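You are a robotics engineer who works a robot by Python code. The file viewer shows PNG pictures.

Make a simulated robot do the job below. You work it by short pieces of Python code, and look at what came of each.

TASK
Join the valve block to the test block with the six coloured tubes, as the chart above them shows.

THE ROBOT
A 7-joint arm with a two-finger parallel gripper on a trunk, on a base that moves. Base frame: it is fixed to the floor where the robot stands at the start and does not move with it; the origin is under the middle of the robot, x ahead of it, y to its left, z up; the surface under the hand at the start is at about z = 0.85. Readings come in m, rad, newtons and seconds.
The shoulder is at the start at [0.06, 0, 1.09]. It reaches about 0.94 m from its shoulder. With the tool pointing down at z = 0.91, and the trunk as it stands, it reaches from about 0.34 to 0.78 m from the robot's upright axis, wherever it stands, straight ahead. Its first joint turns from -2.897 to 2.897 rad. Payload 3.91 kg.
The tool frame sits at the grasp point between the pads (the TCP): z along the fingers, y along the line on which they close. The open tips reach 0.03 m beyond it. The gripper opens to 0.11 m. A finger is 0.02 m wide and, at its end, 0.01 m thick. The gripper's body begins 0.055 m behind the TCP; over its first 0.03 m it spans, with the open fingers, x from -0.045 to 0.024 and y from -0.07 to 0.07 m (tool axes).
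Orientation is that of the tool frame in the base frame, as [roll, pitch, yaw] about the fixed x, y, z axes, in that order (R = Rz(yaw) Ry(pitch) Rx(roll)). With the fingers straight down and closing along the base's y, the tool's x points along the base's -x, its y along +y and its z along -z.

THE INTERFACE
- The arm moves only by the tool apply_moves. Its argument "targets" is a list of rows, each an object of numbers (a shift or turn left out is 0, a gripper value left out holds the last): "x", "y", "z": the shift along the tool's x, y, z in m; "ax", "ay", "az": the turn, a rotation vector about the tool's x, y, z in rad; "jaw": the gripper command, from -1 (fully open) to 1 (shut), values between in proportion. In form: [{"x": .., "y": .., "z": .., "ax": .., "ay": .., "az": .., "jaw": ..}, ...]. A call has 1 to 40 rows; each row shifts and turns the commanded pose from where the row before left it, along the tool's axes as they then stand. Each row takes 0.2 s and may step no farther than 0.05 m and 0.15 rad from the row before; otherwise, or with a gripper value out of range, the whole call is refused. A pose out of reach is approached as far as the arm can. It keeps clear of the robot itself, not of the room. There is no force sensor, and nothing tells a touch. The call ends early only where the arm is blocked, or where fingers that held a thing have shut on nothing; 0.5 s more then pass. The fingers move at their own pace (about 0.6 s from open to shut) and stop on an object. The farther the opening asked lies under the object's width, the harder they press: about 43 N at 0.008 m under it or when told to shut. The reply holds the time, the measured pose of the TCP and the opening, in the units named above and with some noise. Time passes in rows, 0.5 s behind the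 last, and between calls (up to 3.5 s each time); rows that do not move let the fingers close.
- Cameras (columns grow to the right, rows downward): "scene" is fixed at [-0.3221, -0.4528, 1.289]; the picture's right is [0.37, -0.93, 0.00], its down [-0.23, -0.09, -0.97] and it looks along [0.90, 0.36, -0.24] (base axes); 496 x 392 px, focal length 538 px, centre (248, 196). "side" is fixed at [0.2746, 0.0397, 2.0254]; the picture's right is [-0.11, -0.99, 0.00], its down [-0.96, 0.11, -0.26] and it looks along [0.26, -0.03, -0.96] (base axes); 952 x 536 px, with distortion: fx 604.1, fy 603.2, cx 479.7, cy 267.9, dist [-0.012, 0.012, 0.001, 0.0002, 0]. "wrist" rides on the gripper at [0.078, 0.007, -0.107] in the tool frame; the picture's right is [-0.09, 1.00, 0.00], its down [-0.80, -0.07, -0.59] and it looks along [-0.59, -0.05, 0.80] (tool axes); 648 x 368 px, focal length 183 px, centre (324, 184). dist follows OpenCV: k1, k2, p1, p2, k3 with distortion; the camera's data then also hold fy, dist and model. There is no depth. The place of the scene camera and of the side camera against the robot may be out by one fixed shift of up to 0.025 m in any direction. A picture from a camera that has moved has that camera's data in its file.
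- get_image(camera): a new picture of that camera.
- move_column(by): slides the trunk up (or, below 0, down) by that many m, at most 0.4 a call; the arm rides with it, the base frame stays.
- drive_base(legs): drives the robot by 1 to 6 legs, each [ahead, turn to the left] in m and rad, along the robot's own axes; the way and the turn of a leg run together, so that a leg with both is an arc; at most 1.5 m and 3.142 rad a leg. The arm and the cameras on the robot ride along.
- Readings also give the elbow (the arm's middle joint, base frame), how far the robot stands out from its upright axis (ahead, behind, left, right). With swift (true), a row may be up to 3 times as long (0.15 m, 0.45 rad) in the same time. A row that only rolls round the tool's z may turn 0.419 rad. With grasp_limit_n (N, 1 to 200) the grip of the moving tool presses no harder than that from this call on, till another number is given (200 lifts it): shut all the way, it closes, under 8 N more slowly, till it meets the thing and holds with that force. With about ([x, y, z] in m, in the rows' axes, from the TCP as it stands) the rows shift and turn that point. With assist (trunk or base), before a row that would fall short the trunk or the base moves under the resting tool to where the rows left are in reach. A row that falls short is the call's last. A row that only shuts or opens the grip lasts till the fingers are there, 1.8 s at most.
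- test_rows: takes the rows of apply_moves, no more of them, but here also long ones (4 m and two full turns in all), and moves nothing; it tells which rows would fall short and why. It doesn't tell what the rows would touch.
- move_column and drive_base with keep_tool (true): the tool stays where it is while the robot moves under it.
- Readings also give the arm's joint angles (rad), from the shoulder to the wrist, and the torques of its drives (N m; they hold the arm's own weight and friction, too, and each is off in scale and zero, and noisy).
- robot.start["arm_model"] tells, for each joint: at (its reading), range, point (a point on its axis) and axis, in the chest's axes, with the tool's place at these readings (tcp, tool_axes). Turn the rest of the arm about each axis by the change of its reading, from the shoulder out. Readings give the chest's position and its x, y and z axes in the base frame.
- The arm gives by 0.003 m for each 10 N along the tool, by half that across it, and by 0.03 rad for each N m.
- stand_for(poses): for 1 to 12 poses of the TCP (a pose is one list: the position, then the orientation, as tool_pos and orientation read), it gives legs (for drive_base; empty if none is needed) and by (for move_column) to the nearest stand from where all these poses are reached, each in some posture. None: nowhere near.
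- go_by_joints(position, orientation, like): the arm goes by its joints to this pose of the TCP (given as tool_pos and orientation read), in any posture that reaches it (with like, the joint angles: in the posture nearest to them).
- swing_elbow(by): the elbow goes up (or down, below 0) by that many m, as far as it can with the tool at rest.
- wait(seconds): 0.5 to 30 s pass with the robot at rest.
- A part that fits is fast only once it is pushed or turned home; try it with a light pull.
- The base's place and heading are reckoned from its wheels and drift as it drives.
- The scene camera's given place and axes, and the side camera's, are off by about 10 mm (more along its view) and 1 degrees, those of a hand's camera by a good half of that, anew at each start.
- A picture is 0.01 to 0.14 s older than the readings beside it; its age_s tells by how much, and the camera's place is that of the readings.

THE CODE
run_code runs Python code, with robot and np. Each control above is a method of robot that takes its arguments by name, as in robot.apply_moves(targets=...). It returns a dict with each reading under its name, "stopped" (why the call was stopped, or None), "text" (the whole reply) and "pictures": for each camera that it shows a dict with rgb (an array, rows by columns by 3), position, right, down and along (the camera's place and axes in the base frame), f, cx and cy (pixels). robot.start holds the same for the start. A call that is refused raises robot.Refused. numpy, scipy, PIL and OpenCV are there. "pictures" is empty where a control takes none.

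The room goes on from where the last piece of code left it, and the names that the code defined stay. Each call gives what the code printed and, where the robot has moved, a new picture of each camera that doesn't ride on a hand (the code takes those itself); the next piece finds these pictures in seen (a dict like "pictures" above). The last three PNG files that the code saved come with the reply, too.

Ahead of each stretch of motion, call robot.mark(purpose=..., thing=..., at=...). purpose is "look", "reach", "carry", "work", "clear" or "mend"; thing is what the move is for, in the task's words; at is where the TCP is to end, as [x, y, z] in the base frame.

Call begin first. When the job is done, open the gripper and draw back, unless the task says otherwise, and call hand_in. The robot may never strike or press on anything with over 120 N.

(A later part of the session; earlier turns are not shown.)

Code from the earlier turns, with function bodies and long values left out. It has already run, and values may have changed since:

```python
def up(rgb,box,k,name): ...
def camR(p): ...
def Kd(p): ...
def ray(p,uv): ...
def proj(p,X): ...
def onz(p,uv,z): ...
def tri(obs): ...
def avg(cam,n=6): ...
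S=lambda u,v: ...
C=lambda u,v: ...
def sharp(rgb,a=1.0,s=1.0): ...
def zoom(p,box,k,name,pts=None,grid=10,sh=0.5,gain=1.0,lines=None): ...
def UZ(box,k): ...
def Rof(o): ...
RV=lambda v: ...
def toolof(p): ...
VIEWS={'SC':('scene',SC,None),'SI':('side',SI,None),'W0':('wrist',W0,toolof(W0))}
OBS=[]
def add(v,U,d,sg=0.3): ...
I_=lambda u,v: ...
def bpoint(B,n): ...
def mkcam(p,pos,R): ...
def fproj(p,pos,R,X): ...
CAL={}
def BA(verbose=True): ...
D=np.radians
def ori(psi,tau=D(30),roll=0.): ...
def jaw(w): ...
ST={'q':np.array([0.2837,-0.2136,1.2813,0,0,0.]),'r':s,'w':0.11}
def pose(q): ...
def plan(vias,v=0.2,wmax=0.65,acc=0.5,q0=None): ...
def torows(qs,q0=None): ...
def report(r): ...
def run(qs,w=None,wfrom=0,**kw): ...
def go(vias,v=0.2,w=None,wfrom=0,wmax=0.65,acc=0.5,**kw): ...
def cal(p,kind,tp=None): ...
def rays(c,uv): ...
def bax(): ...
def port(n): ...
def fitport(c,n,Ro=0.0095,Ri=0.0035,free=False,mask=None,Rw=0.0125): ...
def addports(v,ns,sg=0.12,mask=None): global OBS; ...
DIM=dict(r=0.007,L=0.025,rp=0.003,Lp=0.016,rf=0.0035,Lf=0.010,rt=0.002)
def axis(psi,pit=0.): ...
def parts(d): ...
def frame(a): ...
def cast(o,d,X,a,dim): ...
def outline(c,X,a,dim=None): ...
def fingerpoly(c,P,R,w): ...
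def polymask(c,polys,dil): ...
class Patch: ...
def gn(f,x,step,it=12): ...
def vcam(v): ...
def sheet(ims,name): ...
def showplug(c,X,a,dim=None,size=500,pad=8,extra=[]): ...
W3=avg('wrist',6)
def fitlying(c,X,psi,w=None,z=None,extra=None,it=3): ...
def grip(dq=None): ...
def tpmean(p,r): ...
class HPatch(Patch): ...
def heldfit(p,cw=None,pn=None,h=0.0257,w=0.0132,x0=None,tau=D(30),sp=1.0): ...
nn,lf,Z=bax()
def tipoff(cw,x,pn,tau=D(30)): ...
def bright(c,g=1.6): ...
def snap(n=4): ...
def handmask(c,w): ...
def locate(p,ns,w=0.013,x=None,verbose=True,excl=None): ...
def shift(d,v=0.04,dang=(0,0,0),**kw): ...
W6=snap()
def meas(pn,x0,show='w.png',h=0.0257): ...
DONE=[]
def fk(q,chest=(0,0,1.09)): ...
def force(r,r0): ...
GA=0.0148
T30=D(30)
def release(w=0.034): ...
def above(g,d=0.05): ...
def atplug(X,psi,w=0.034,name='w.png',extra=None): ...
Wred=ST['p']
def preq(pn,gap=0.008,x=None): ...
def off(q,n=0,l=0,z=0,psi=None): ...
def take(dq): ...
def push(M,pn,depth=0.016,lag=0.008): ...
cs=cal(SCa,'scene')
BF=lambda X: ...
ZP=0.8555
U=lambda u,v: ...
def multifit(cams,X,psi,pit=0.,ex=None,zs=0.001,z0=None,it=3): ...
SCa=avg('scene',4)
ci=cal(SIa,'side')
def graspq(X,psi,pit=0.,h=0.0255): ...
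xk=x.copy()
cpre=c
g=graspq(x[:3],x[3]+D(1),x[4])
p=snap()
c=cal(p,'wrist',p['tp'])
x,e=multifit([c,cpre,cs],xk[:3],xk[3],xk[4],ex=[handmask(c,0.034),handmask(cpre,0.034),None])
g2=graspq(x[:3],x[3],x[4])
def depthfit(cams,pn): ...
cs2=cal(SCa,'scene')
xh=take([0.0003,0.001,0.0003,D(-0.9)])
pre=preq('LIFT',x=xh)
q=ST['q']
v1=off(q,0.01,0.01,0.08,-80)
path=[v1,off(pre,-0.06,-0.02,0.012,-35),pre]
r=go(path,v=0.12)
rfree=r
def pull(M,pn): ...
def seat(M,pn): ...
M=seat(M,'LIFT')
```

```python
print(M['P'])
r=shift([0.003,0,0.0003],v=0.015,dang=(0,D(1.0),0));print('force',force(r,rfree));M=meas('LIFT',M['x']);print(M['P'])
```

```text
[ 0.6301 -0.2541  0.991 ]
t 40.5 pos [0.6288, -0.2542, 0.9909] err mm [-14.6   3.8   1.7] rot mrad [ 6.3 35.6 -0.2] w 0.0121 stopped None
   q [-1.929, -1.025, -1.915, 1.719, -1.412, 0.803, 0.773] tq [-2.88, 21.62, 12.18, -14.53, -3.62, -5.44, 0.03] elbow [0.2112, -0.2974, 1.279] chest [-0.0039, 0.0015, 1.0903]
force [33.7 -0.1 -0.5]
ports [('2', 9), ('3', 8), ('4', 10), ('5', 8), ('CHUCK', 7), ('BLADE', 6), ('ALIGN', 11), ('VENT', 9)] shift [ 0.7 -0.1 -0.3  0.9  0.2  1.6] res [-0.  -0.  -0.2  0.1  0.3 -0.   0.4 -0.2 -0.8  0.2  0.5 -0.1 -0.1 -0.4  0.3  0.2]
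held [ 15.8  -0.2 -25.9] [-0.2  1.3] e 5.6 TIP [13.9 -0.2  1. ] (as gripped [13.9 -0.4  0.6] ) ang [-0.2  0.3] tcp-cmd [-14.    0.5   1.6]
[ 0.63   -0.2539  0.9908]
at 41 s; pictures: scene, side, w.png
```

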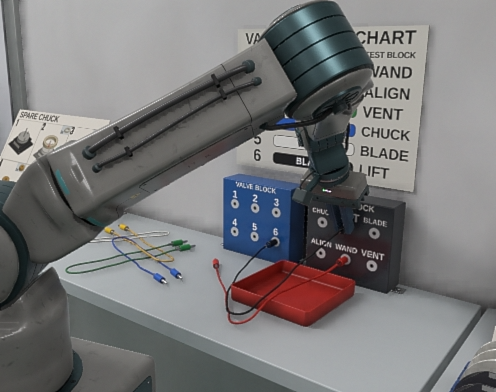

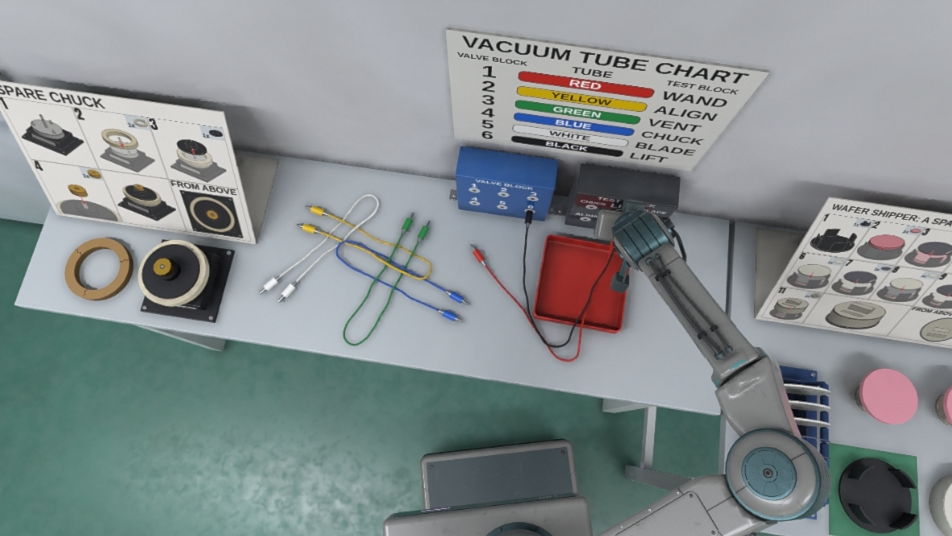

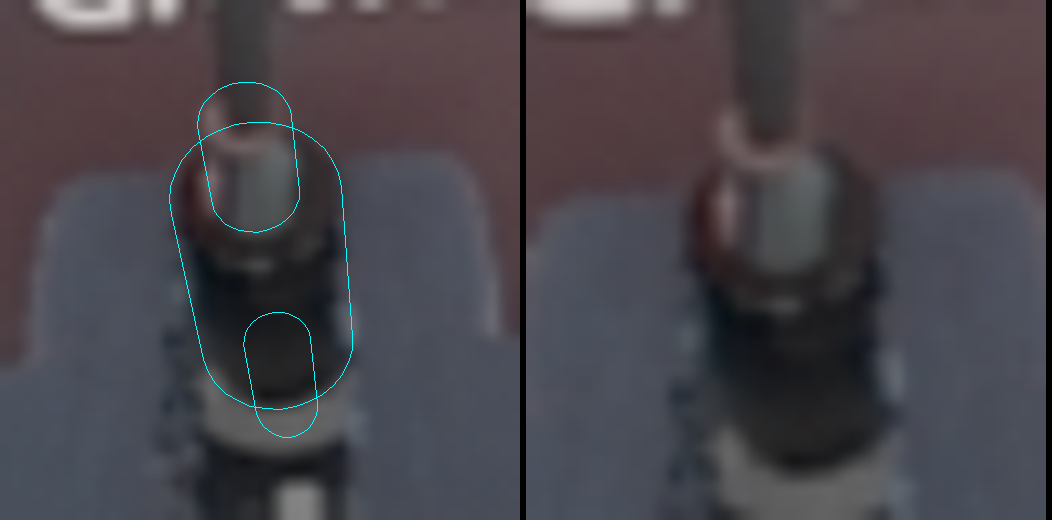

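```python
r=shift([-0.0162,0,0.0008],v=0.035,dang=(0,D(-1.0),0));print('force',force(r,rfree));M=meas('LIFT',M['x']);print(M['P'])
ci0=vcam('SI');cs0=vcam('SC');PL={}
for n,ps in dict(p_bf=-126,p_bn=-120,p_gl=-36,p_gr=-36,p_yf=65,p_yn=65,p_wl=122,p_wr=127).items():
    X,p_,e=fitlying(ci0,CAL['pts'][n],D(ps),z=ZP);x,e=multifit([ci0,vcam('W1')],X,p_,it=2);PL[n]=x;print(n,x[:3],np.degrees([p_,*x[3:]]).round(1),BF(x[:3]))
for n,x in PL.items():
    g=graspq(x[:3],x[3]);qs=plan([off(ST['q'],-0.05,0,0.05),above(g,0.1),g],v=0.4,wmax=1.5)
    print(n,robot.test_rows(targets=torows(qs))['text'])
```

```text
t 41.6 pos [0.6286, -0.2533, 0.9911] err mm [0.8 0.5 1.1] rot mrad [ 1.4  3.3 -0.1] w 0.0121 stopped None
   q [-1.909, -1.011, -1.913, 1.749, -1.433, 0.778, 0.801] tq [-0.21, 19.55, 8.52, -3.49, -0.01, -0.5, -0.09] elbow [0.2005, -0.3003, 1.2803] chest [0.0011, -0.0004, 1.09]
force [-2.1  1.1  1.3]
ports [('2', 9), ('3', 8), ('4', 10), ('5', 8), ('CHUCK', 7), ('BLADE', 5), ('ALIGN', 11), ('VENT', 9)] shift [ 0.5 -0.3 -0.6  1.3  0.4  0.9] res [-0.1  0.1 -0.3  0.2  0.3  0.1  0.5 -0.1 -0.7  0.3  0.5 -0.  -0.2 -0.6  0.3  0.1]
held [ 15.8  -0.2 -25.9] [-0.2  1.3] e 5.8 TIP [13.8 -0.2  1. ] (as gripped [13.8 -0.2  1. ] ) ang [-0.2  1.2] tcp-cmd [1.7 0.4 0.2]
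[ 0.6295 -0.2538  0.9901]
p_bf [0.5533 0.0592 0.8552] [-127.9 -126.8    0.5] [-0.1847  0.2828  0.8552]
p_bn [0.5187 0.0766 0.8554] [-120.3 -120.7   -2.3] [-0.2226  0.2907  0.8554]
p_gl [0.7154 0.1443 0.8552] [-30.6 -29.9  -2.3] [-0.0501  0.407   0.8552]
p_gr [0.6939 0.1136 0.8558] [-31.7 -31.6   0.8] [-0.0629  0.3717  0.8558]
p_yf [0.7648 0.3253 0.8551] [62.9 63.1  0.5] [-0.0491  0.5946  0.8551]
p_yn [0.7281 0.3433 0.8548] [65.  66.6  1.9] [-0.0892  0.6024  0.8548]
p_wl [0.6198 0.4246 0.8529] [126.4 128.2   2.9] [-0.2148  0.6531  0.8529]
p_wr [0.6017 0.3883 0.8547] [132.2 133.4  -0.3] [-0.2229  0.6133  0.8547]
p_bf would fall short: row 10, 11, 12 (row 10: joint 1, 7 at its end (1 is at the shoulder); short by 0.041 m and 0.07 rad; another posture of the arm reaches the last pose; with assist the robot looks for a place from which the rows are in reach)
p_bn would fall short: row 9, 10, 11 (row 9: joint 1, 7 at its end (1 is at the shoulder); short by 0.037 m and 0.087 rad; another posture of the arm reaches the last pose; with assist the robot looks for a place from which the rows are in reach)
p_gl every row is in reach
p_gr every row is in reach
p_yf would fall short: row 10, 11, 12 (row 10: joint 1, 2 at its end (1 is at the shoulder); short by 0.061 m and 0.035 rad; another posture of the arm reaches the last pose; with assist the robot looks for a place from which the rows are in reach)
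p_yn would fall short: row 10, 11, 12 (row 10: joint 1 at its end (1 is at the shoulder); short by 0.047 m and 0.017 rad; another posture of the arm reaches the last pose; with assist the robot looks for a place from which the rows are in reach)
p_wl would fall short: row 10, 11, 12, 13, 14 (row 10: joint 1 at its end (1 is at the shoulder); short by 0.004 m and 0.017 rad; another posture of the arm reaches the last pose; with assist the robot looks for a place from which the rows are in reach)
p_wr would fall short: row 11, 12, 13, 14 (row 11: joint 1 at its end (1 is at the shoulder); short by 0.05 m and 0.192 rad; another posture of the arm reaches the last pose; with assist the robot looks for a place from which the rows are in reach)
at 42 s; pictures: scene, side, w.png
```

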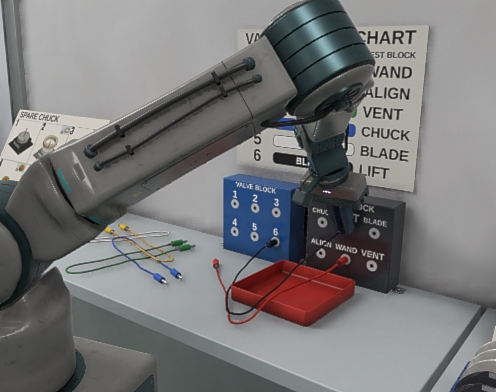

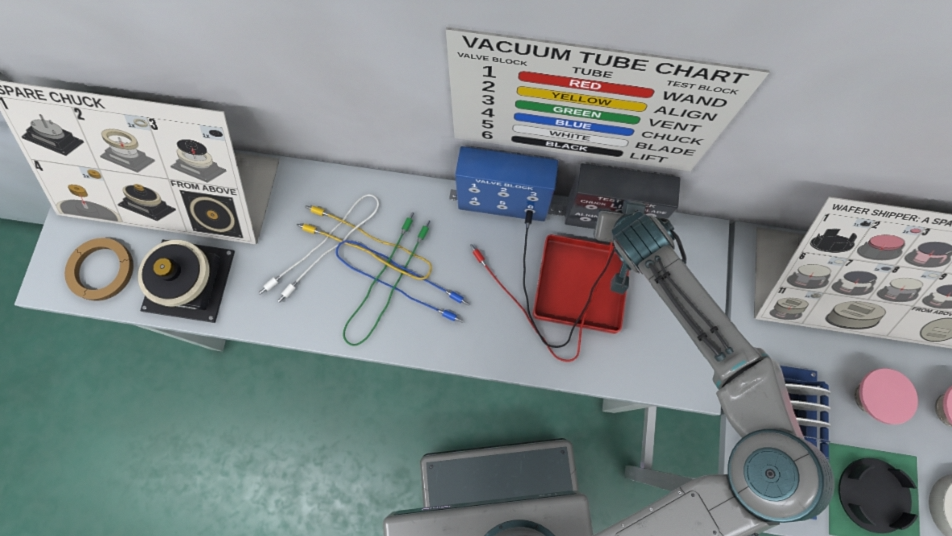

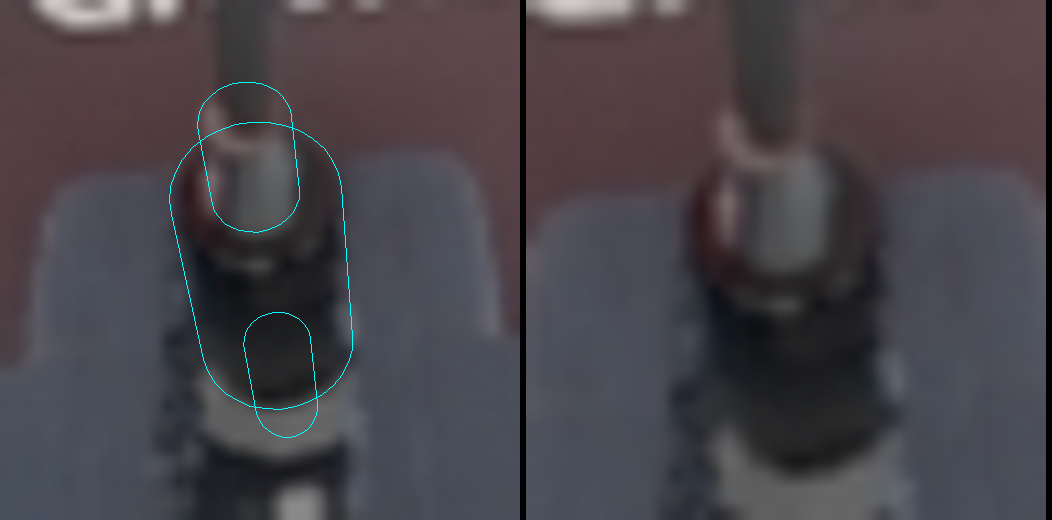

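```python
x=PL['p_bf'];gb=graspq(x[:3],x[3]);q=ST['q']
gw=graspq(PL['p_wr'][:3],PL['p_wr'][3]);gy=graspq(PL['p_yf'][:3],PL['p_yf'][3])
for xr,zr in((0.52,1.06),(0.48,1.08),(0.44,1.10),(0.40,1.13),(0.36,1.17)):
    path=[off(q,-0.025,0,0.035),[xr,-0.14,zr,D(-20),T30,0],[xr,0.08,zr,D(-50),T30,0],above(gb,0.07),gb]
    qs=plan(path,v=0.3,wmax=1.0)+[preq('4'),above(gw,0.05),above(gy,0.02),preq('VENT')]
    print(xr,zr,len(qs),robot.test_rows(targets=torows(qs))['text'][:200])
zoom(vcam('W2'),(435,95,595,200),9,'w.png')
```

```text
0.52 1.06 22 would fall short: row 16, 17, 18, 20, 21 (row 16: joint 1, 7 at its end (1 is at the shoulder); short by 0.053 m and 0.07 rad; another posture of the arm reaches the last pose; with assist the robot l
0.48 1.08 23 would fall short: row 16, 17, 18, 19, 21, 22 (row 16: joint 1, 7 at its end (1 is at the shoulder); short by 0.004 m and 0.017 rad; another posture of the arm reaches the last pose; with assist the ro
0.44 1.1 24 every row is in reach
0.4 1.13 24 every row is in reach
0.36 1.17 25 every row is in reach
at 42 s; pictures: scene, side, w.png
```

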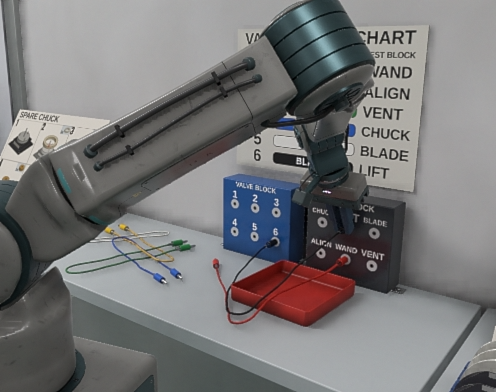

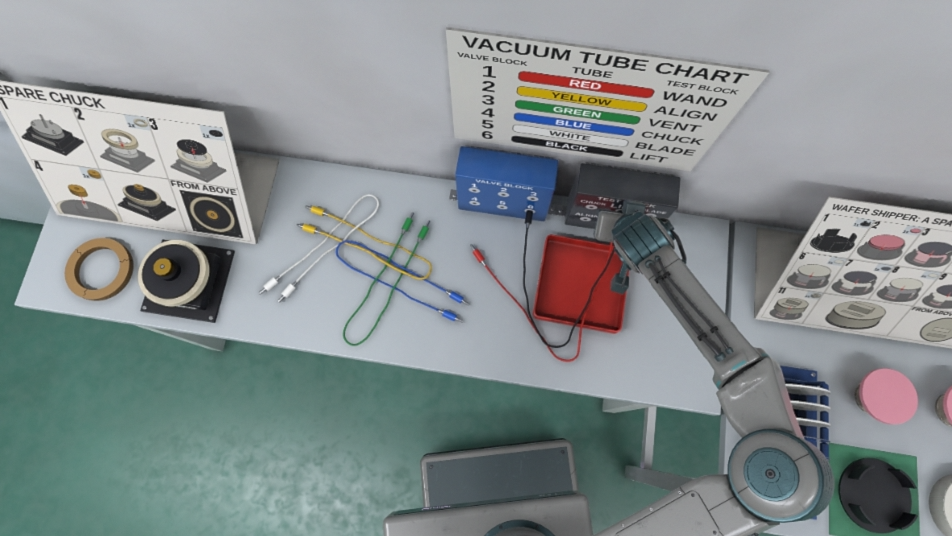

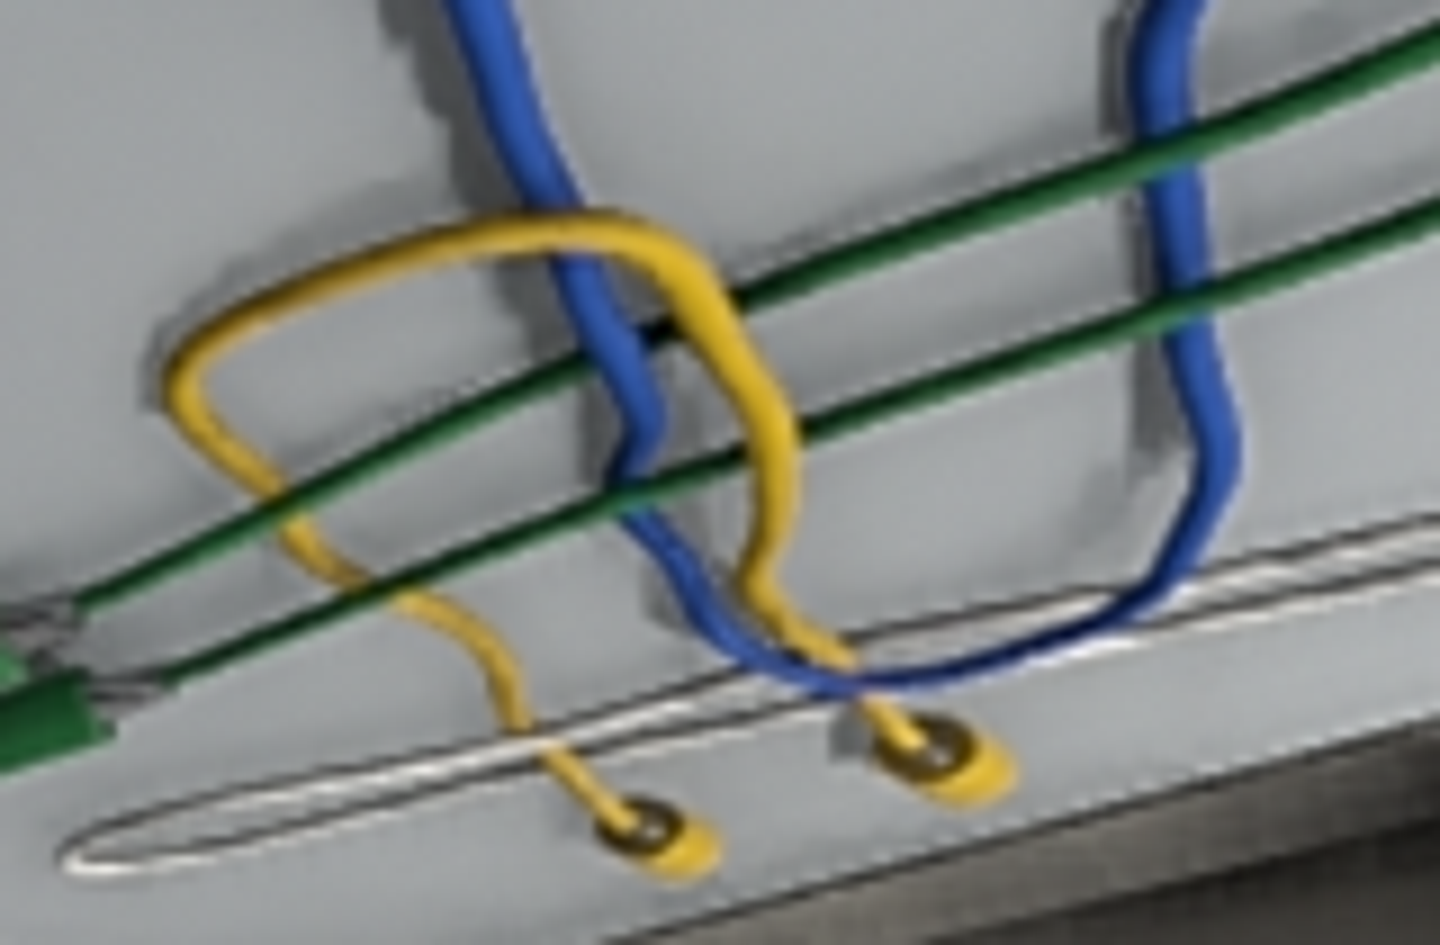

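```python
x=PL['p_bf'];Xp=np.r_[x[:2],ZP];psi=x[3];gb=graspq(Xp,psi);q=ST['q'];xr,zr=0.42,1.115
path=[off(q,-0.025,0,0.035),[xr,-0.14,zr,D(-20),T30,0],[xr,0.08,zr,D(-55),T30,0],above(gb,0.06),gb]
qs=plan(path,v=0.22,wmax=0.7);t_=robot.test_rows(targets=torows(qs+[preq('4'),above(gw,0.05),above(gy,0.02),preq('VENT')]))['text'];print(len(qs),t_)
if t_.startswith('every'):
    DONE.append('LIFT');release()
    ST['thing']='blue tube';robot.mark(purpose='reach',thing='blue tube',at=gb[:3].tolist())
    r=run(qs);dq=atplug(Xp,psi)
    ci=cal(avg('side',6),'side');cs=cal(avg('scene',6),'scene')
    for pn in DONE: print(pn,depthfit([ci],pn),depthfit([cs],pn))
    sheet([showplug(bright(ci,1.4),port(pn)-nn*DIM['L']/2,nn) for pn in DONE],'d.png')
```

```text
26 every row is in reach
t 42.2 pos [0.6272, -0.254, 0.9889] err mm [-0.6 -0.2 -1.1] rot mrad [ 1.2 -0.7 -0.6] w 0.0342 stopped None
   q [-1.908, -1.011, -1.913, 1.752, -1.436, 0.775, 0.805] tq [0.48, 19.39, 8.74, -4.2, -0.2, -0.4, -0.08] elbow [0.2036, -0.2979, 1.2822] chest [0.0006, -0.0004, 1.09]
t 47.9 pos [0.5607, 0.0702, 0.8814] err mm [-1.4 -0.9 -0.3] rot mrad [-3.   1.6 -2.3] w 0.0342 stopped None
   q [-0.723, 1.051, -0.728, 1.511, 0.286, 1.166, 2.213] tq [0.1, -22.31, -5.24, -4.51, -0.3, 0.27, -0.07] elbow [0.3328, 0.2081, 1.2563] chest [0.0006, -0.0001, 1.0899]
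plug [0.5498 0.057  0.8555] -127.0 deg e 17.8 corr(a,l,z) mm [ 2.8 -0.8  0.1] dpsi -0.0
WAND (np.float64(-0.1), np.float64(24.4)) (np.float64(-1.6), np.float64(28.3))
6 (np.float64(-1.6), np.float64(20.3)) (np.float64(-3.5), np.float64(23.5))
LIFT (np.float64(-2.0), np.float64(25.7)) (np.float64(-3.6), np.float64(28.6))
at 48 s; pictures: scene, side, w.png, d.png
```

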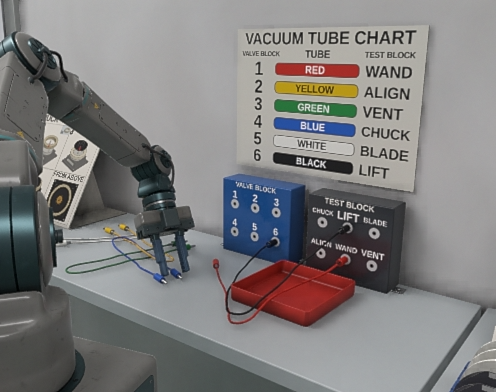

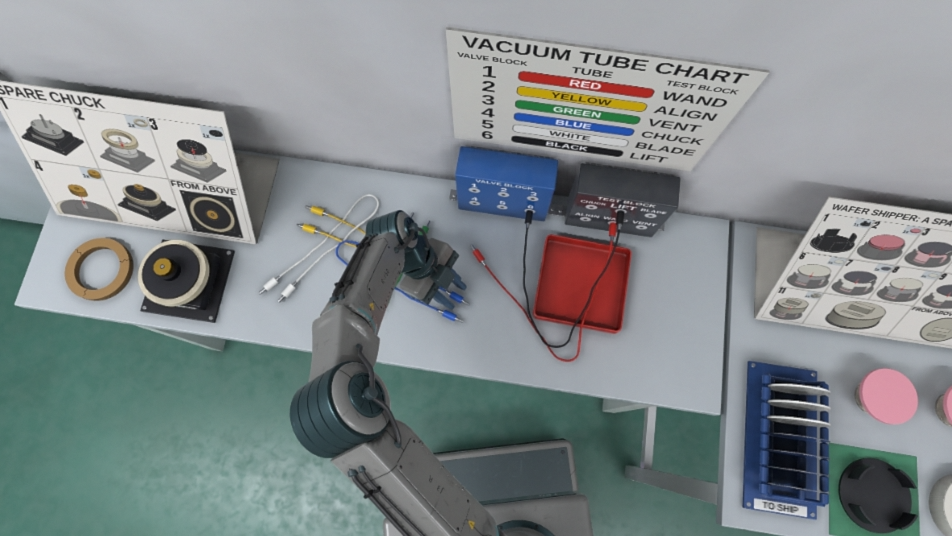

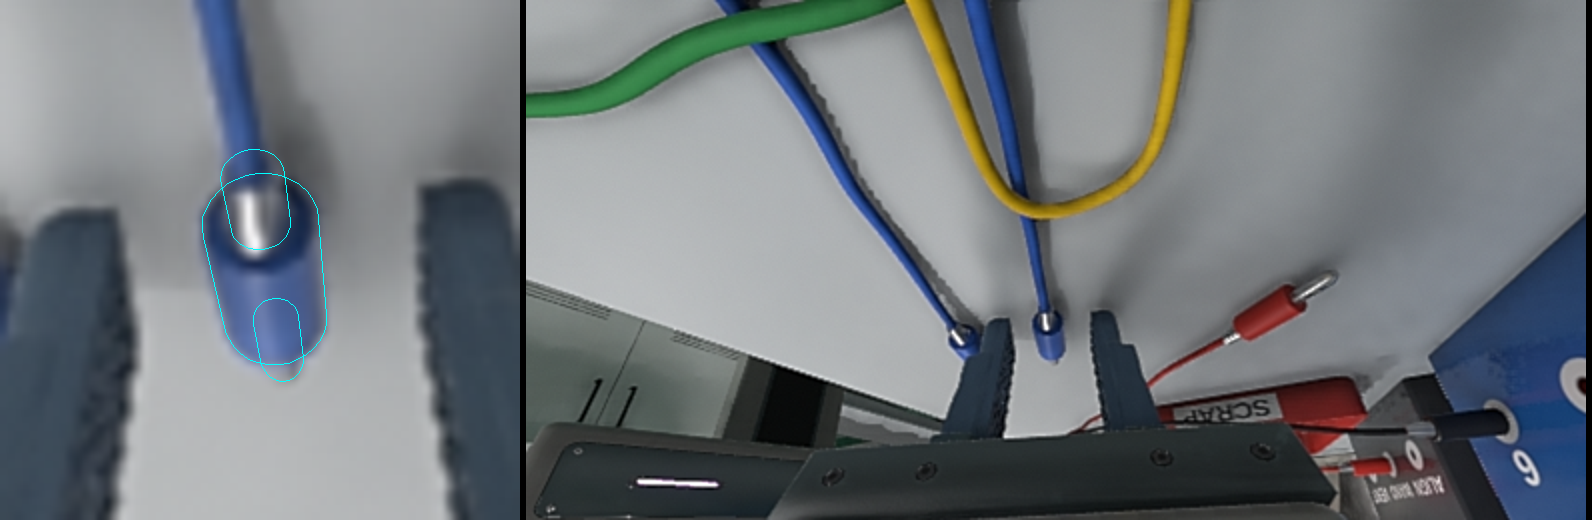

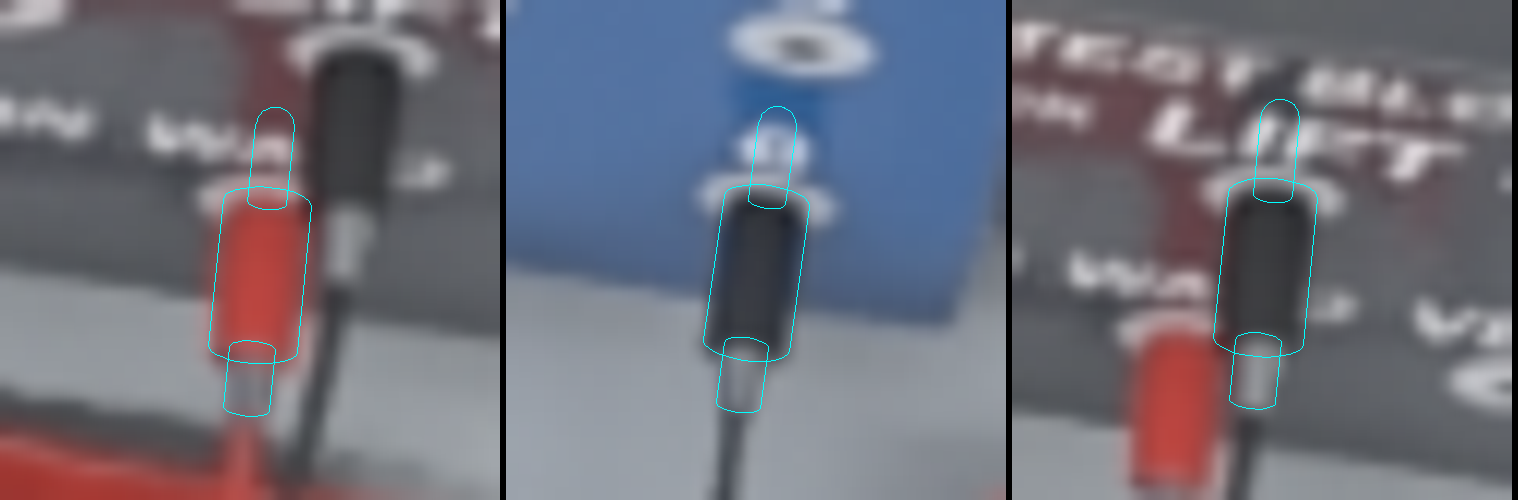

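```python
import inspect,copy
CALold=copy.deepcopy({k:v for k,v in CAL.items()})
pb=ST['p'];VIEWS['W7']=('wrist',pb,pb['tp']);c=cal(pb,'wrist',pb['tp'])
def setobs(v,n,uv,sg): OBS[:]=[o for o in OBS if not(o[0]==v and o[1]==n)];OBS.append((v,n,np.array(uv),sg))
X2,ps,e=fitlying(c,Xp,psi,0.034);setobs('W7','p_bf',proj(c,X2)[0],0.3)
for v in('W1','W2','SI','SC'):
    k=vcam(v);X2,ps,e=fitlying(k,np.r_[PL['p_bf'][:2],0.855],psi);setobs(v,'p_bf',proj(k,X2)[0],0.2 if v!='W2' else 0.5)
    X2,ps,e=fitlying(k,np.array([0.644,-0.034,0.855]),D(13));setobs(v,'p_rr',proj(k,X2)[0],0.2)
VIEWS['W3']=('wrist',W3,W3['tp']);k=cal(W3,'wrist',W3['tp']);X2,ps,e=fitlying(k,np.array([0.644,-0.034,0.855]),D(13),0.034);setobs('W3','p_rr',proj(k,X2)[0],0.25)
# the loose red plug as it lies now, seen by three cameras
Xr=onz(ci,(479,256),ZP)
for v,k in(('SI',ci),('SC',cs),('W7',c)):
    X2,ps,e=fitlying(k,Xr,D(26));print(v,X2,np.degrees(ps),e);setobs(v,'p_r2',proj(k,X2)[0],0.25)
    if v=='SI': Xr=X2
raw=dict(cpre);raw['cx']=324.;raw['cy']=184.;VIEWS['W8']=('wrist',raw,cpre['tp']);addports('W8',['VENT'],0.3);add('W8',UZ((0,0),2.4),{'BLADE':(1497,524),'tb_br':(1212,297)},0.6)
VIEWS['W9']=('wrist',Wred,Wred['tp']);addports('W9',['VENT'],0.15)
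VIEWS['W10']=('wrist',M['p'],M['p']['tp']);addports('W10',['CHUCK','BLADE','VENT','ALIGN'],0.15);addports('W10',['2','3','5'],0.25)
VIEWS['W6']=('wrist',W6,W6['tp']);addports('W6',['VENT','ALIGN'],0.15);addports('W6',['3','5','6'],0.25)
pts=BA();print('cam shift (ahead,left,up) mm',ori(0)@(CAL['wp']-CALold['wp'])*1000,'block shift',(CAL['B']-CALold['B'])*1000)
nn,lf,Z=bax();YAW=CAL['B'][2];print(pts['p_bf'],pts['p_r2'])
```

```text
SI [0.6328 0.0074 0.8555] 27.438692071370003 5.726659108287127
SC [0.6328 0.0074 0.8555] 29.137503399632987 5.4124644953990675
W7 [0.6296 0.0051 0.8555] 24.658117866545943 14.160531610318742
W8 VENT [-3.45 -0.22] 8.7 | 
W9 VENT [1.12 0.27] 7.2 | 
W10 CHUCK [0.35 0.26] 6.9 | W10 BLADE [-0.15  0.37] 5.5 | W10 VENT [-0.19  0.16] 8.9 | W10 ALIGN [0.19 0.24] 11.0 | 
W10 2 [0.57 0.15] 8.8 | W10 3 [0.56 0.16] 8.2 | W10 5 [0.27 0.09] 7.9 | 
W6 VENT [-0.71 -0.48] 6.8 | W6 ALIGN [-0.39 -0.64] 7.2 | 
W6 3 [ 0.02 -0.59] 7.0 | W6 5 [-0.25 -0.78] 6.7 | W6 6 [-0.25 -0.7 ] 7.3 | 
wrist [ 0.0078  0.0009 -0.0083 -0.0044  0.0068 -0.0046] [0.0004 0.0003 0.0006 0.0007 0.0009 0.0009]
scene [-0.0177  0.0119 -0.007  -0.0155  0.0004 -0.0047]
side [ 0.0117  0.0027 -0.0076 -0.     -0.0023  0.0052]
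bx=0.7134(0.0003) by=-0.0485(0.0003) yaw=-0.2616(0.0011) zt=0.8514(0.0008) h0=0.0483(0.0003) dh=0.0651(0.0001) dc=0.0551(0.0001) gap=0.2203(0.0002) hw=0.0891(0.0002) H=0.1665(0.0006) r=0.0054(0.0004) col=0.0016(0.0003)
SC 33 rms 0.21 [] 
SI 36 rms 0.22 [] 
W0 18 rms 0.24 [] [ 0.      0.0001 -0.0001 -0.0004  0.0002  0.0009]
W1 25 rms 0.16 [] [ 0.0004  0.0001 -0.0001  0.0006 -0.0006 -0.0004]
W2 10 rms 0.24 [] [-0.0004 -0.      0.0005 -0.0005  0.0002 -0.0006]
W5 13 rms 0.32 [] [-0.0003 -0.0001 -0.0001  0.0002  0.0001 -0.0001]
W7 2 rms 0.02 [] [ 0. -0.  0. -0. -0. -0.]
W3 1 rms 0.09 [] [-0.0001  0.0002 -0.0001  0.      0.      0.    ]
W8 3 rms 0.22 [] [ 0.0001  0.0002 -0.0001  0.0001  0.0002  0.0006]
W9 1 rms 0.05 [] [ 0.0001 -0.0006 -0.0002 -0.0001  0.0001 -0.0003]
W10 7 rms 0.05 [] [ 0.     -0.0003 -0.0004  0.0002  0.0001 -0.    ]
W6 5 rms 0.05 [] [ 0.0002  0.0003  0.0006  0.0006 -0.0003  0.0002]
cam shift (ahead,left,up) mm [-1.3515 -0.1049  1.0137] block shift [-2.3715 -0.1785 -0.4317  1.3343 -0.0957 -0.1803 -0.1356 -0.6179 -0.2301 -0.384  -0.5191 -0.0582]
[0.5514 0.0589 0.8569] [0.6306 0.0072 0.8569]
at 48 s; pictures: none, as the robot has not moved
```

```python
ZP=0.8568;GA=0.014
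heldfit.__defaults__=(None,None,0.0247,0.0132,None,D(30),1.0);meas.__defaults__=('w.png',0.0247);graspq.__defaults__=(0.,0.0247)
Xp=np.r_[pts['p_bf'][:2],ZP];dq=atplug(Xp,psi,name='a.png')
xh=take(dq)
pre=preq('4',x=xh);q=ST['q']
robot.mark(purpose='carry',thing='blue tube',at=pre[:3].tolist())
r=go([off(q,0.02,0,0.04,-108),off(pre,-0.035,0.008,0.008,-45),pre],v=0.1);rfree=r
M=meas('4',xh)
def views(name='s.png',n=4):
    global ci,cs
    ci=cal(avg('side',n),'side');cs=cal(avg('scene',n),'scene')
    zoom(ci,(250,170,690,400),3.6,name);zoom(cs,(50,185,410,345),4.4,'s2.png')
views()
```

```text
plug [0.5514 0.059  0.8568] -127.3 deg e 17.8 corr(a,l,z) mm [ 1.1 -0.7  0.1] dpsi -0.3
t 48.5 pos [0.561, 0.0708, 0.8803] err mm [ 0.1  0.2 -1.5] rot mrad [-2.4  2.5 -5.4] w 0.0122 stopped None
   q [-0.721, 1.051, -0.73, 1.511, 0.29, 1.168, 2.217] tq [0.26, -21.75, -5.32, -4.47, -0.4, 0.4, -0.04] elbow [0.3328, 0.2081, 1.2563] chest [0.0006, 0.0, 1.0899]
held [ 16.3  -0.1 -25.6] [-1.1  0.8] 17.761291422015045
t 52.6 pos [0.6753, 0.018, 0.9256] err mm [-1.5 -0.4  0.2] rot mrad [-0.6 -4.4 -2.7] w 0.0122 stopped None
   q [-0.239, 0.71, -0.202, 1.782, -0.342, 0.176, 0.707] tq [-0.2, -20.31, -1.56, -6.12, 0.07, -0.37, -0.03] elbow [0.3302, 0.0582, 1.3561] chest [0.0006, 0.0, 1.0899]
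ports [('5', 6), ('CHUCK', 7), ('ALIGN', 7), ('VENT', 13)] shift [ 0.9  0.6 -0.2  0.6  0.   0.7] res [ 0.1  0.1  0.3  0.1 -0.  -0.2  0.  -0.2]
held [ 15.1  -0.4 -24.9] [-1.  -0.1] e 7.0 TIP [-9.4 -0.2  0.8] (as gripped [-8.2  0.1  0.6] ) ang [-1.1  0.3] tcp-cmd [-0.3  0.7 -0.1]
at 53 s; pictures: scene, side, w.png, s.png, s2.png
```

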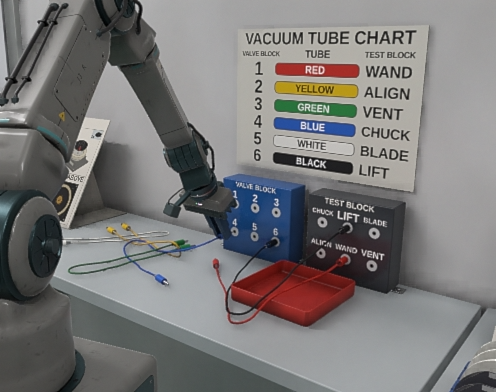

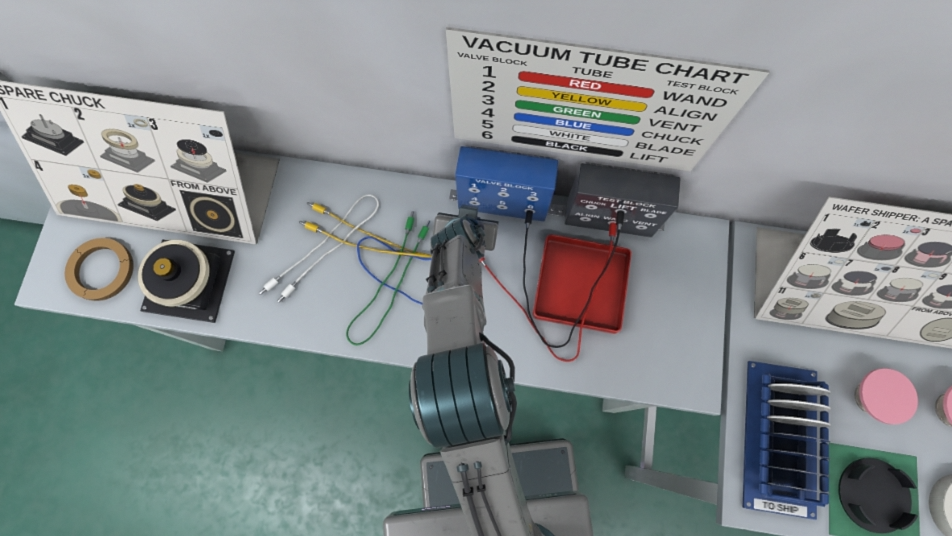

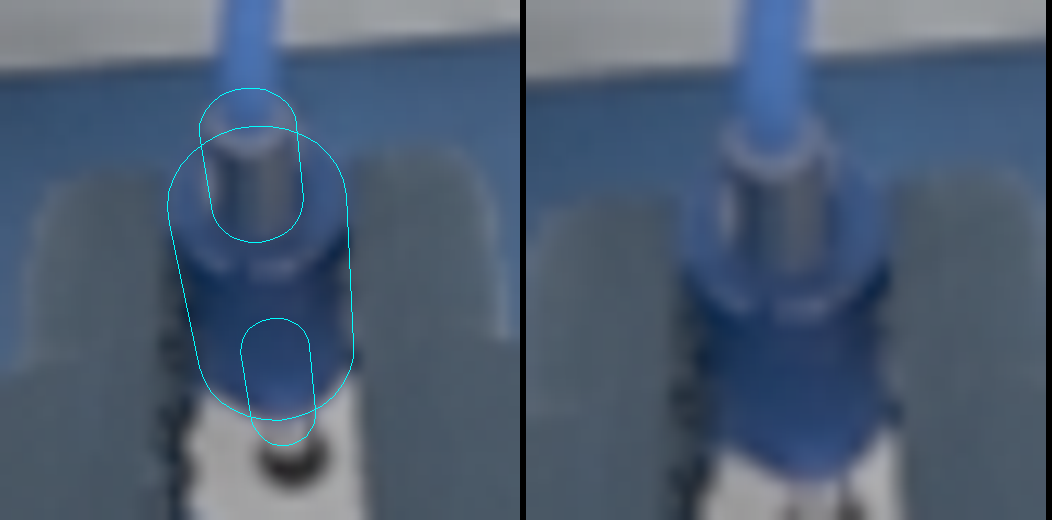

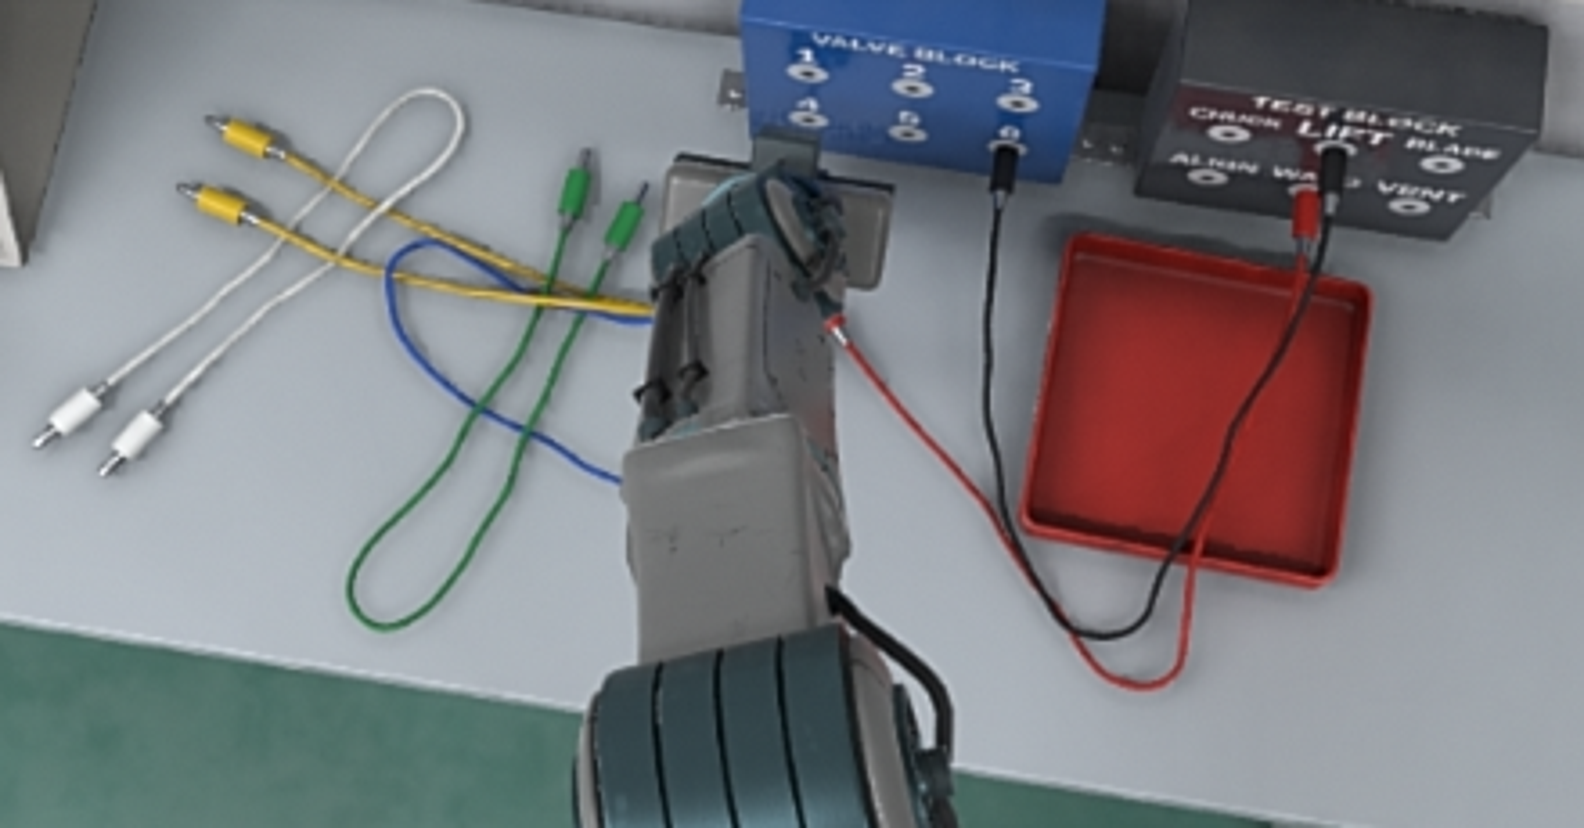

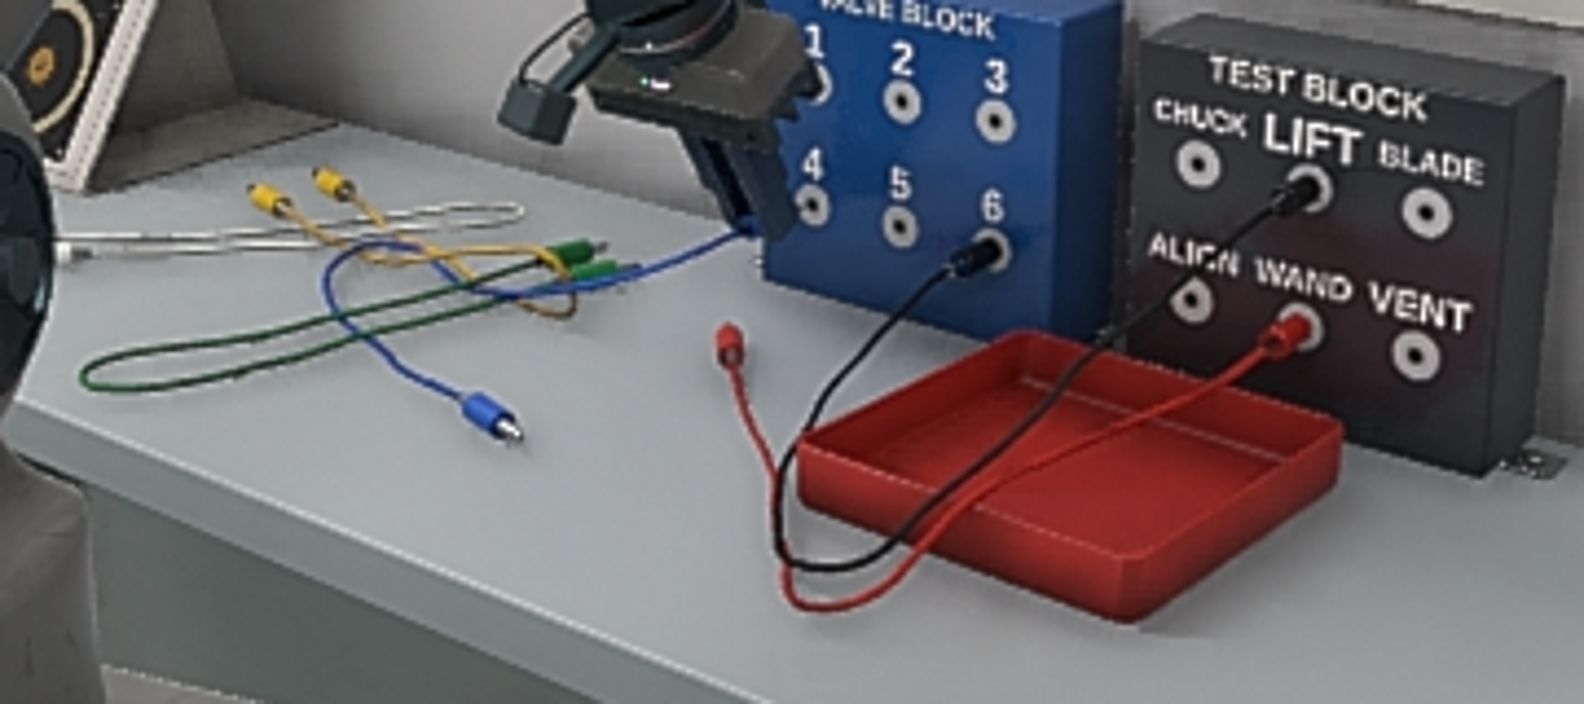

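```python
def truedepth(M): return M['o'][0]+(M['o'][2]+0.0003)/0.47
def seat(M,pn):
    M=push(M,pn,lag=0.0085);f=force(ST['r'],rfree)[0];print('depth on axis %.1f'%(truedepth(M)*1000))
    if truedepth(M)>15e-3 and M['o'][0]>0.012 and f>17: M=pull(M,pn);print('depth on axis %.1f'%(truedepth(M)*1000))
    else: print('NOT SEATED?')
    return M
M['o0']=M['o']+[-0.0008,0,0.0004]
M=seat(M,'4')
zoom(M['p'],(0,0,648,260),2.4,'w2.png')
```

```text
t 54.7 pos [0.7, 0.0132, 0.9257] err mm [-9.7  3.5  1.4] rot mrad [-1.4 13.4 -6.8] w 0.012 stopped None
   q [-0.168, 0.759, -0.138, 1.667, -0.33, 0.255, 0.66] tq [2.97, -23.18, -2.92, -14.06, -0.38, -3.76, -0.07] elbow [0.3454, 0.0433, 1.3392] chest [-0.0025, 0.0004, 1.0898]
force [19.9  2.  -1.5]
ports [('5', 6), ('CHUCK', 7), ('ALIGN', 7)] shift [ 0.9 -0.1 -0.5  1.5 -0.4  0.9] res [-0.2  0.2 -0.  -0.4  0.6 -0.3]
held [ 14.5  -0.5 -24.7] [-1.   0.1] e 6.0 TIP [15.1 -0.4 -0.1] (as gripped [15.7 -0.3 -0.4] ) ang [-1.3 -0.6] tcp-cmd [-8.7  0.7  0.6]
depth on axis 15.6
t 55.6 pos [0.6995, 0.0131, 0.9252] err mm [0.  0.6 0.9] rot mrad [-0.1 -2.5 -5.7] w 0.012 stopped None
   q [-0.183, 0.75, -0.155, 1.691, -0.333, 0.222, 0.67] tq [0.29, -21.71, -1.54, -5.92, -0.1, -0.15, 0.03] elbow [0.3417, 0.0436, 1.3433] chest [0.0006, -0.0003, 1.0905]
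force [-2.2 -1.   2.7]
ports [('5', 5), ('CHUCK', 8), ('ALIGN', 7)] shift [ 0.8 -0.2 -0.6  0.9 -0.   1.2] res [-0.3  0.1  0.4 -0.2  0.3 -0.2]
held [ 14.9  -0.5 -24.8] [-0.9  0.2] e 6.4 TIP [15.4 -0.4  0.1] (as gripped [15.  -0.4  0.2] ) ang [-1.1  0.3] tcp-cmd [1.3 0.4 0.1]
depth on axis 16.3
at 56 s; pictures: scene, side, w.png, w2.png
```

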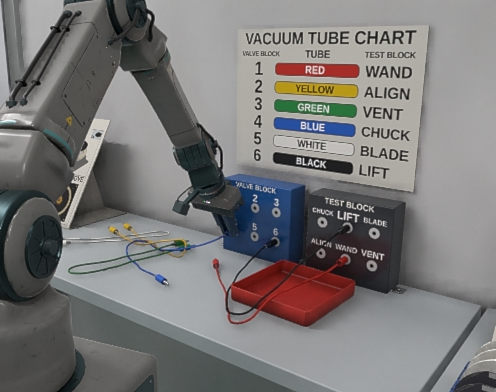

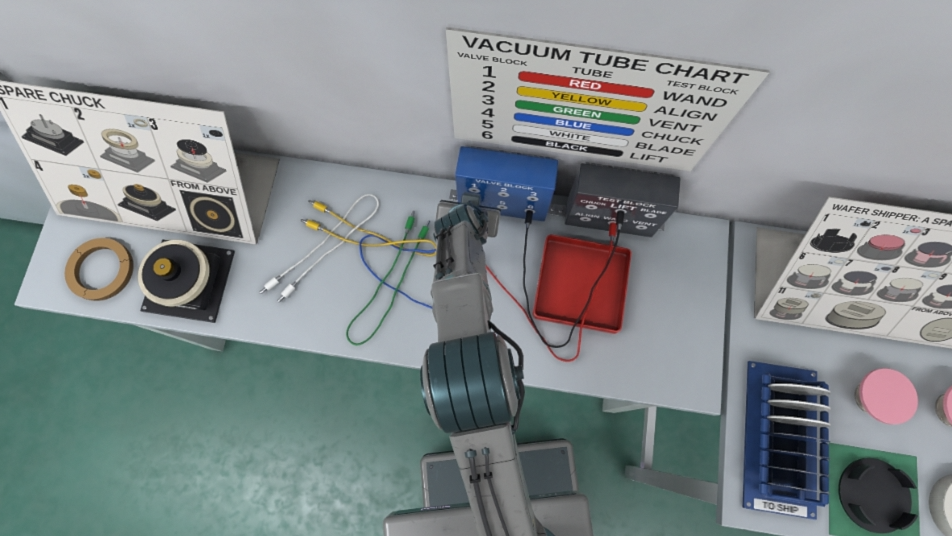

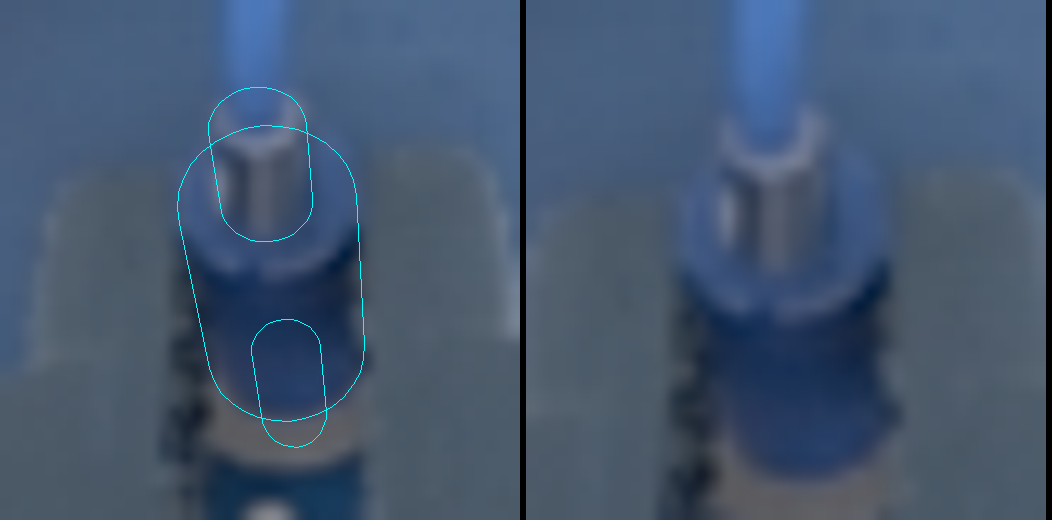

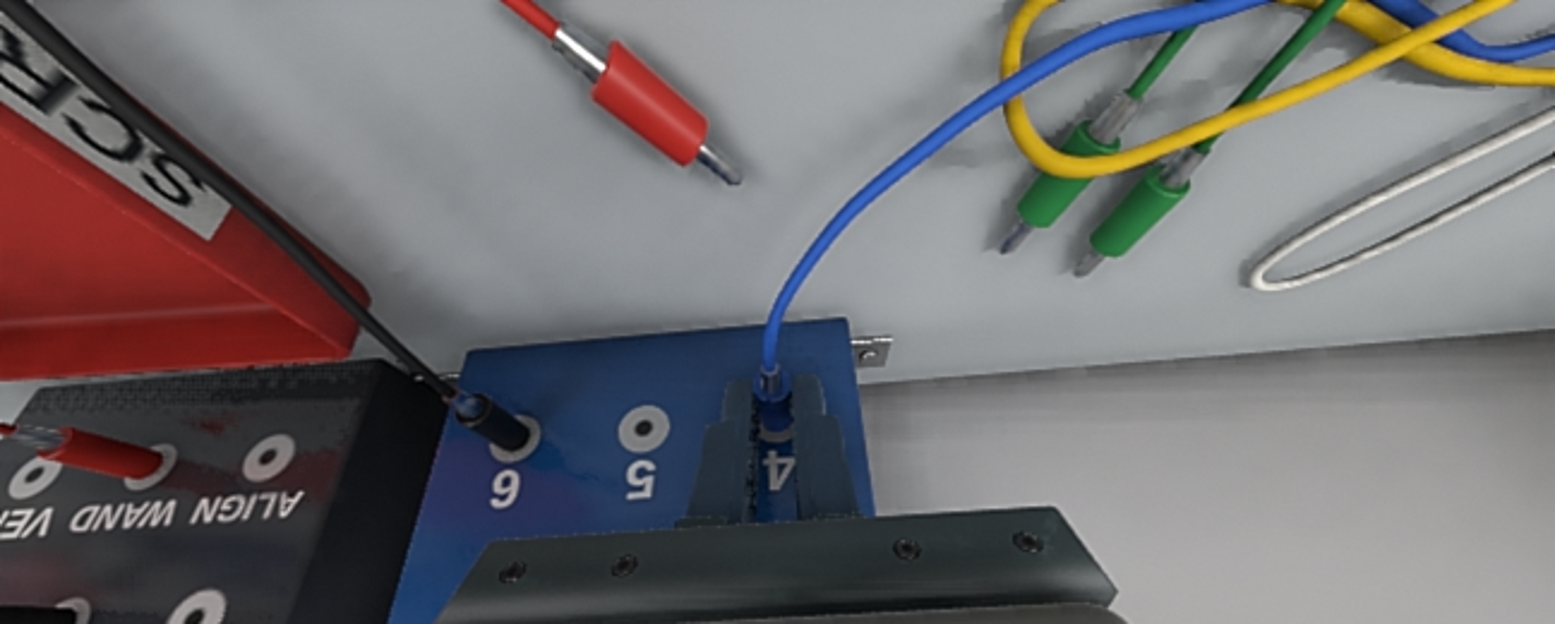

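```python
cw=M['cw'];Xp,psi,e=fitlying(cw,np.r_[pts['p_r2'][:2],ZP],D(27));print(Xp,np.degrees(psi),e)
F=frame(axis(psi));ok=True
for uv,z in(((800,280),.893),((850,215),.888),((900,170),.883),((950,130),.88),((1050,65),.872)):
    d=F.T@(onz(cw,UZ((0,0),2.4)(*uv),z)-Xp);print(d.round(3))
    if -0.03<d[0]<0.014 and abs(d[1])<0.036: ok=False
g=graspq(Xp,psi);q=ST['q'];path=[off(q,-0.02,0,0.024),above(g,0.055),g];path[1][3]=D(18)
t_=robot.test_rows(targets=torows(plan(path,v=0.12)))['text'];print(t_,ok)
if ok and t_.startswith('every'):
    DONE.append('4');release(0.03)
    ST['thing']='red tube';robot.mark(purpose='reach',thing='red tube',at=g[:3].tolist())
    r=go(path,v=0.12);dq=atplug(Xp,psi,0.03);views()
```

```text
[0.6306 0.0072 0.8568] 27.376779163410994 19.882707853890487
[0.043 0.008 0.036]
[0.041 0.027 0.031]
[0.044 0.041 0.026]
[0.046 0.052 0.023]
[0.056 0.072 0.015]
every row is in reach True
t 56.2 pos [0.698, 0.0124, 0.9241] err mm [-1.5 -0.1 -0.2] rot mrad [ 1.5 -2.9 -4.7] w 0.0302 stopped None
   q [-0.187, 0.749, -0.159, 1.696, -0.333, 0.216, 0.672] tq [-0.49, -21.25, -1.09, -6.43, 0.03, -0.39, -0.03] elbow [0.3444, 0.0462, 1.344] chest [0.0002, -0.0003, 1.0905]
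t 59.0 pos [0.6164, 0.0031, 0.8809] err mm [-1.7  2.3 -0.8] rot mrad [2.5 2.  0.6] w 0.0302 stopped None
   q [0.503, 0.78, 0.513, 1.965, -0.677, 0.052, -0.007] tq [0.29, -19.23, 4.24, -4.15, 0.03, -0.58, -0.03] elbow [0.3221, -0.1256, 1.3375] chest [0.0002, -0.0007, 1.0905]
plug [0.628  0.007  0.8568] 27.6 deg e 11.3 corr(a,l,z) mm [-2.3 -1.2  1.6] dpsi 0.1
at 59 s; pictures: scene, side, w.png, s.png, s2.png
```

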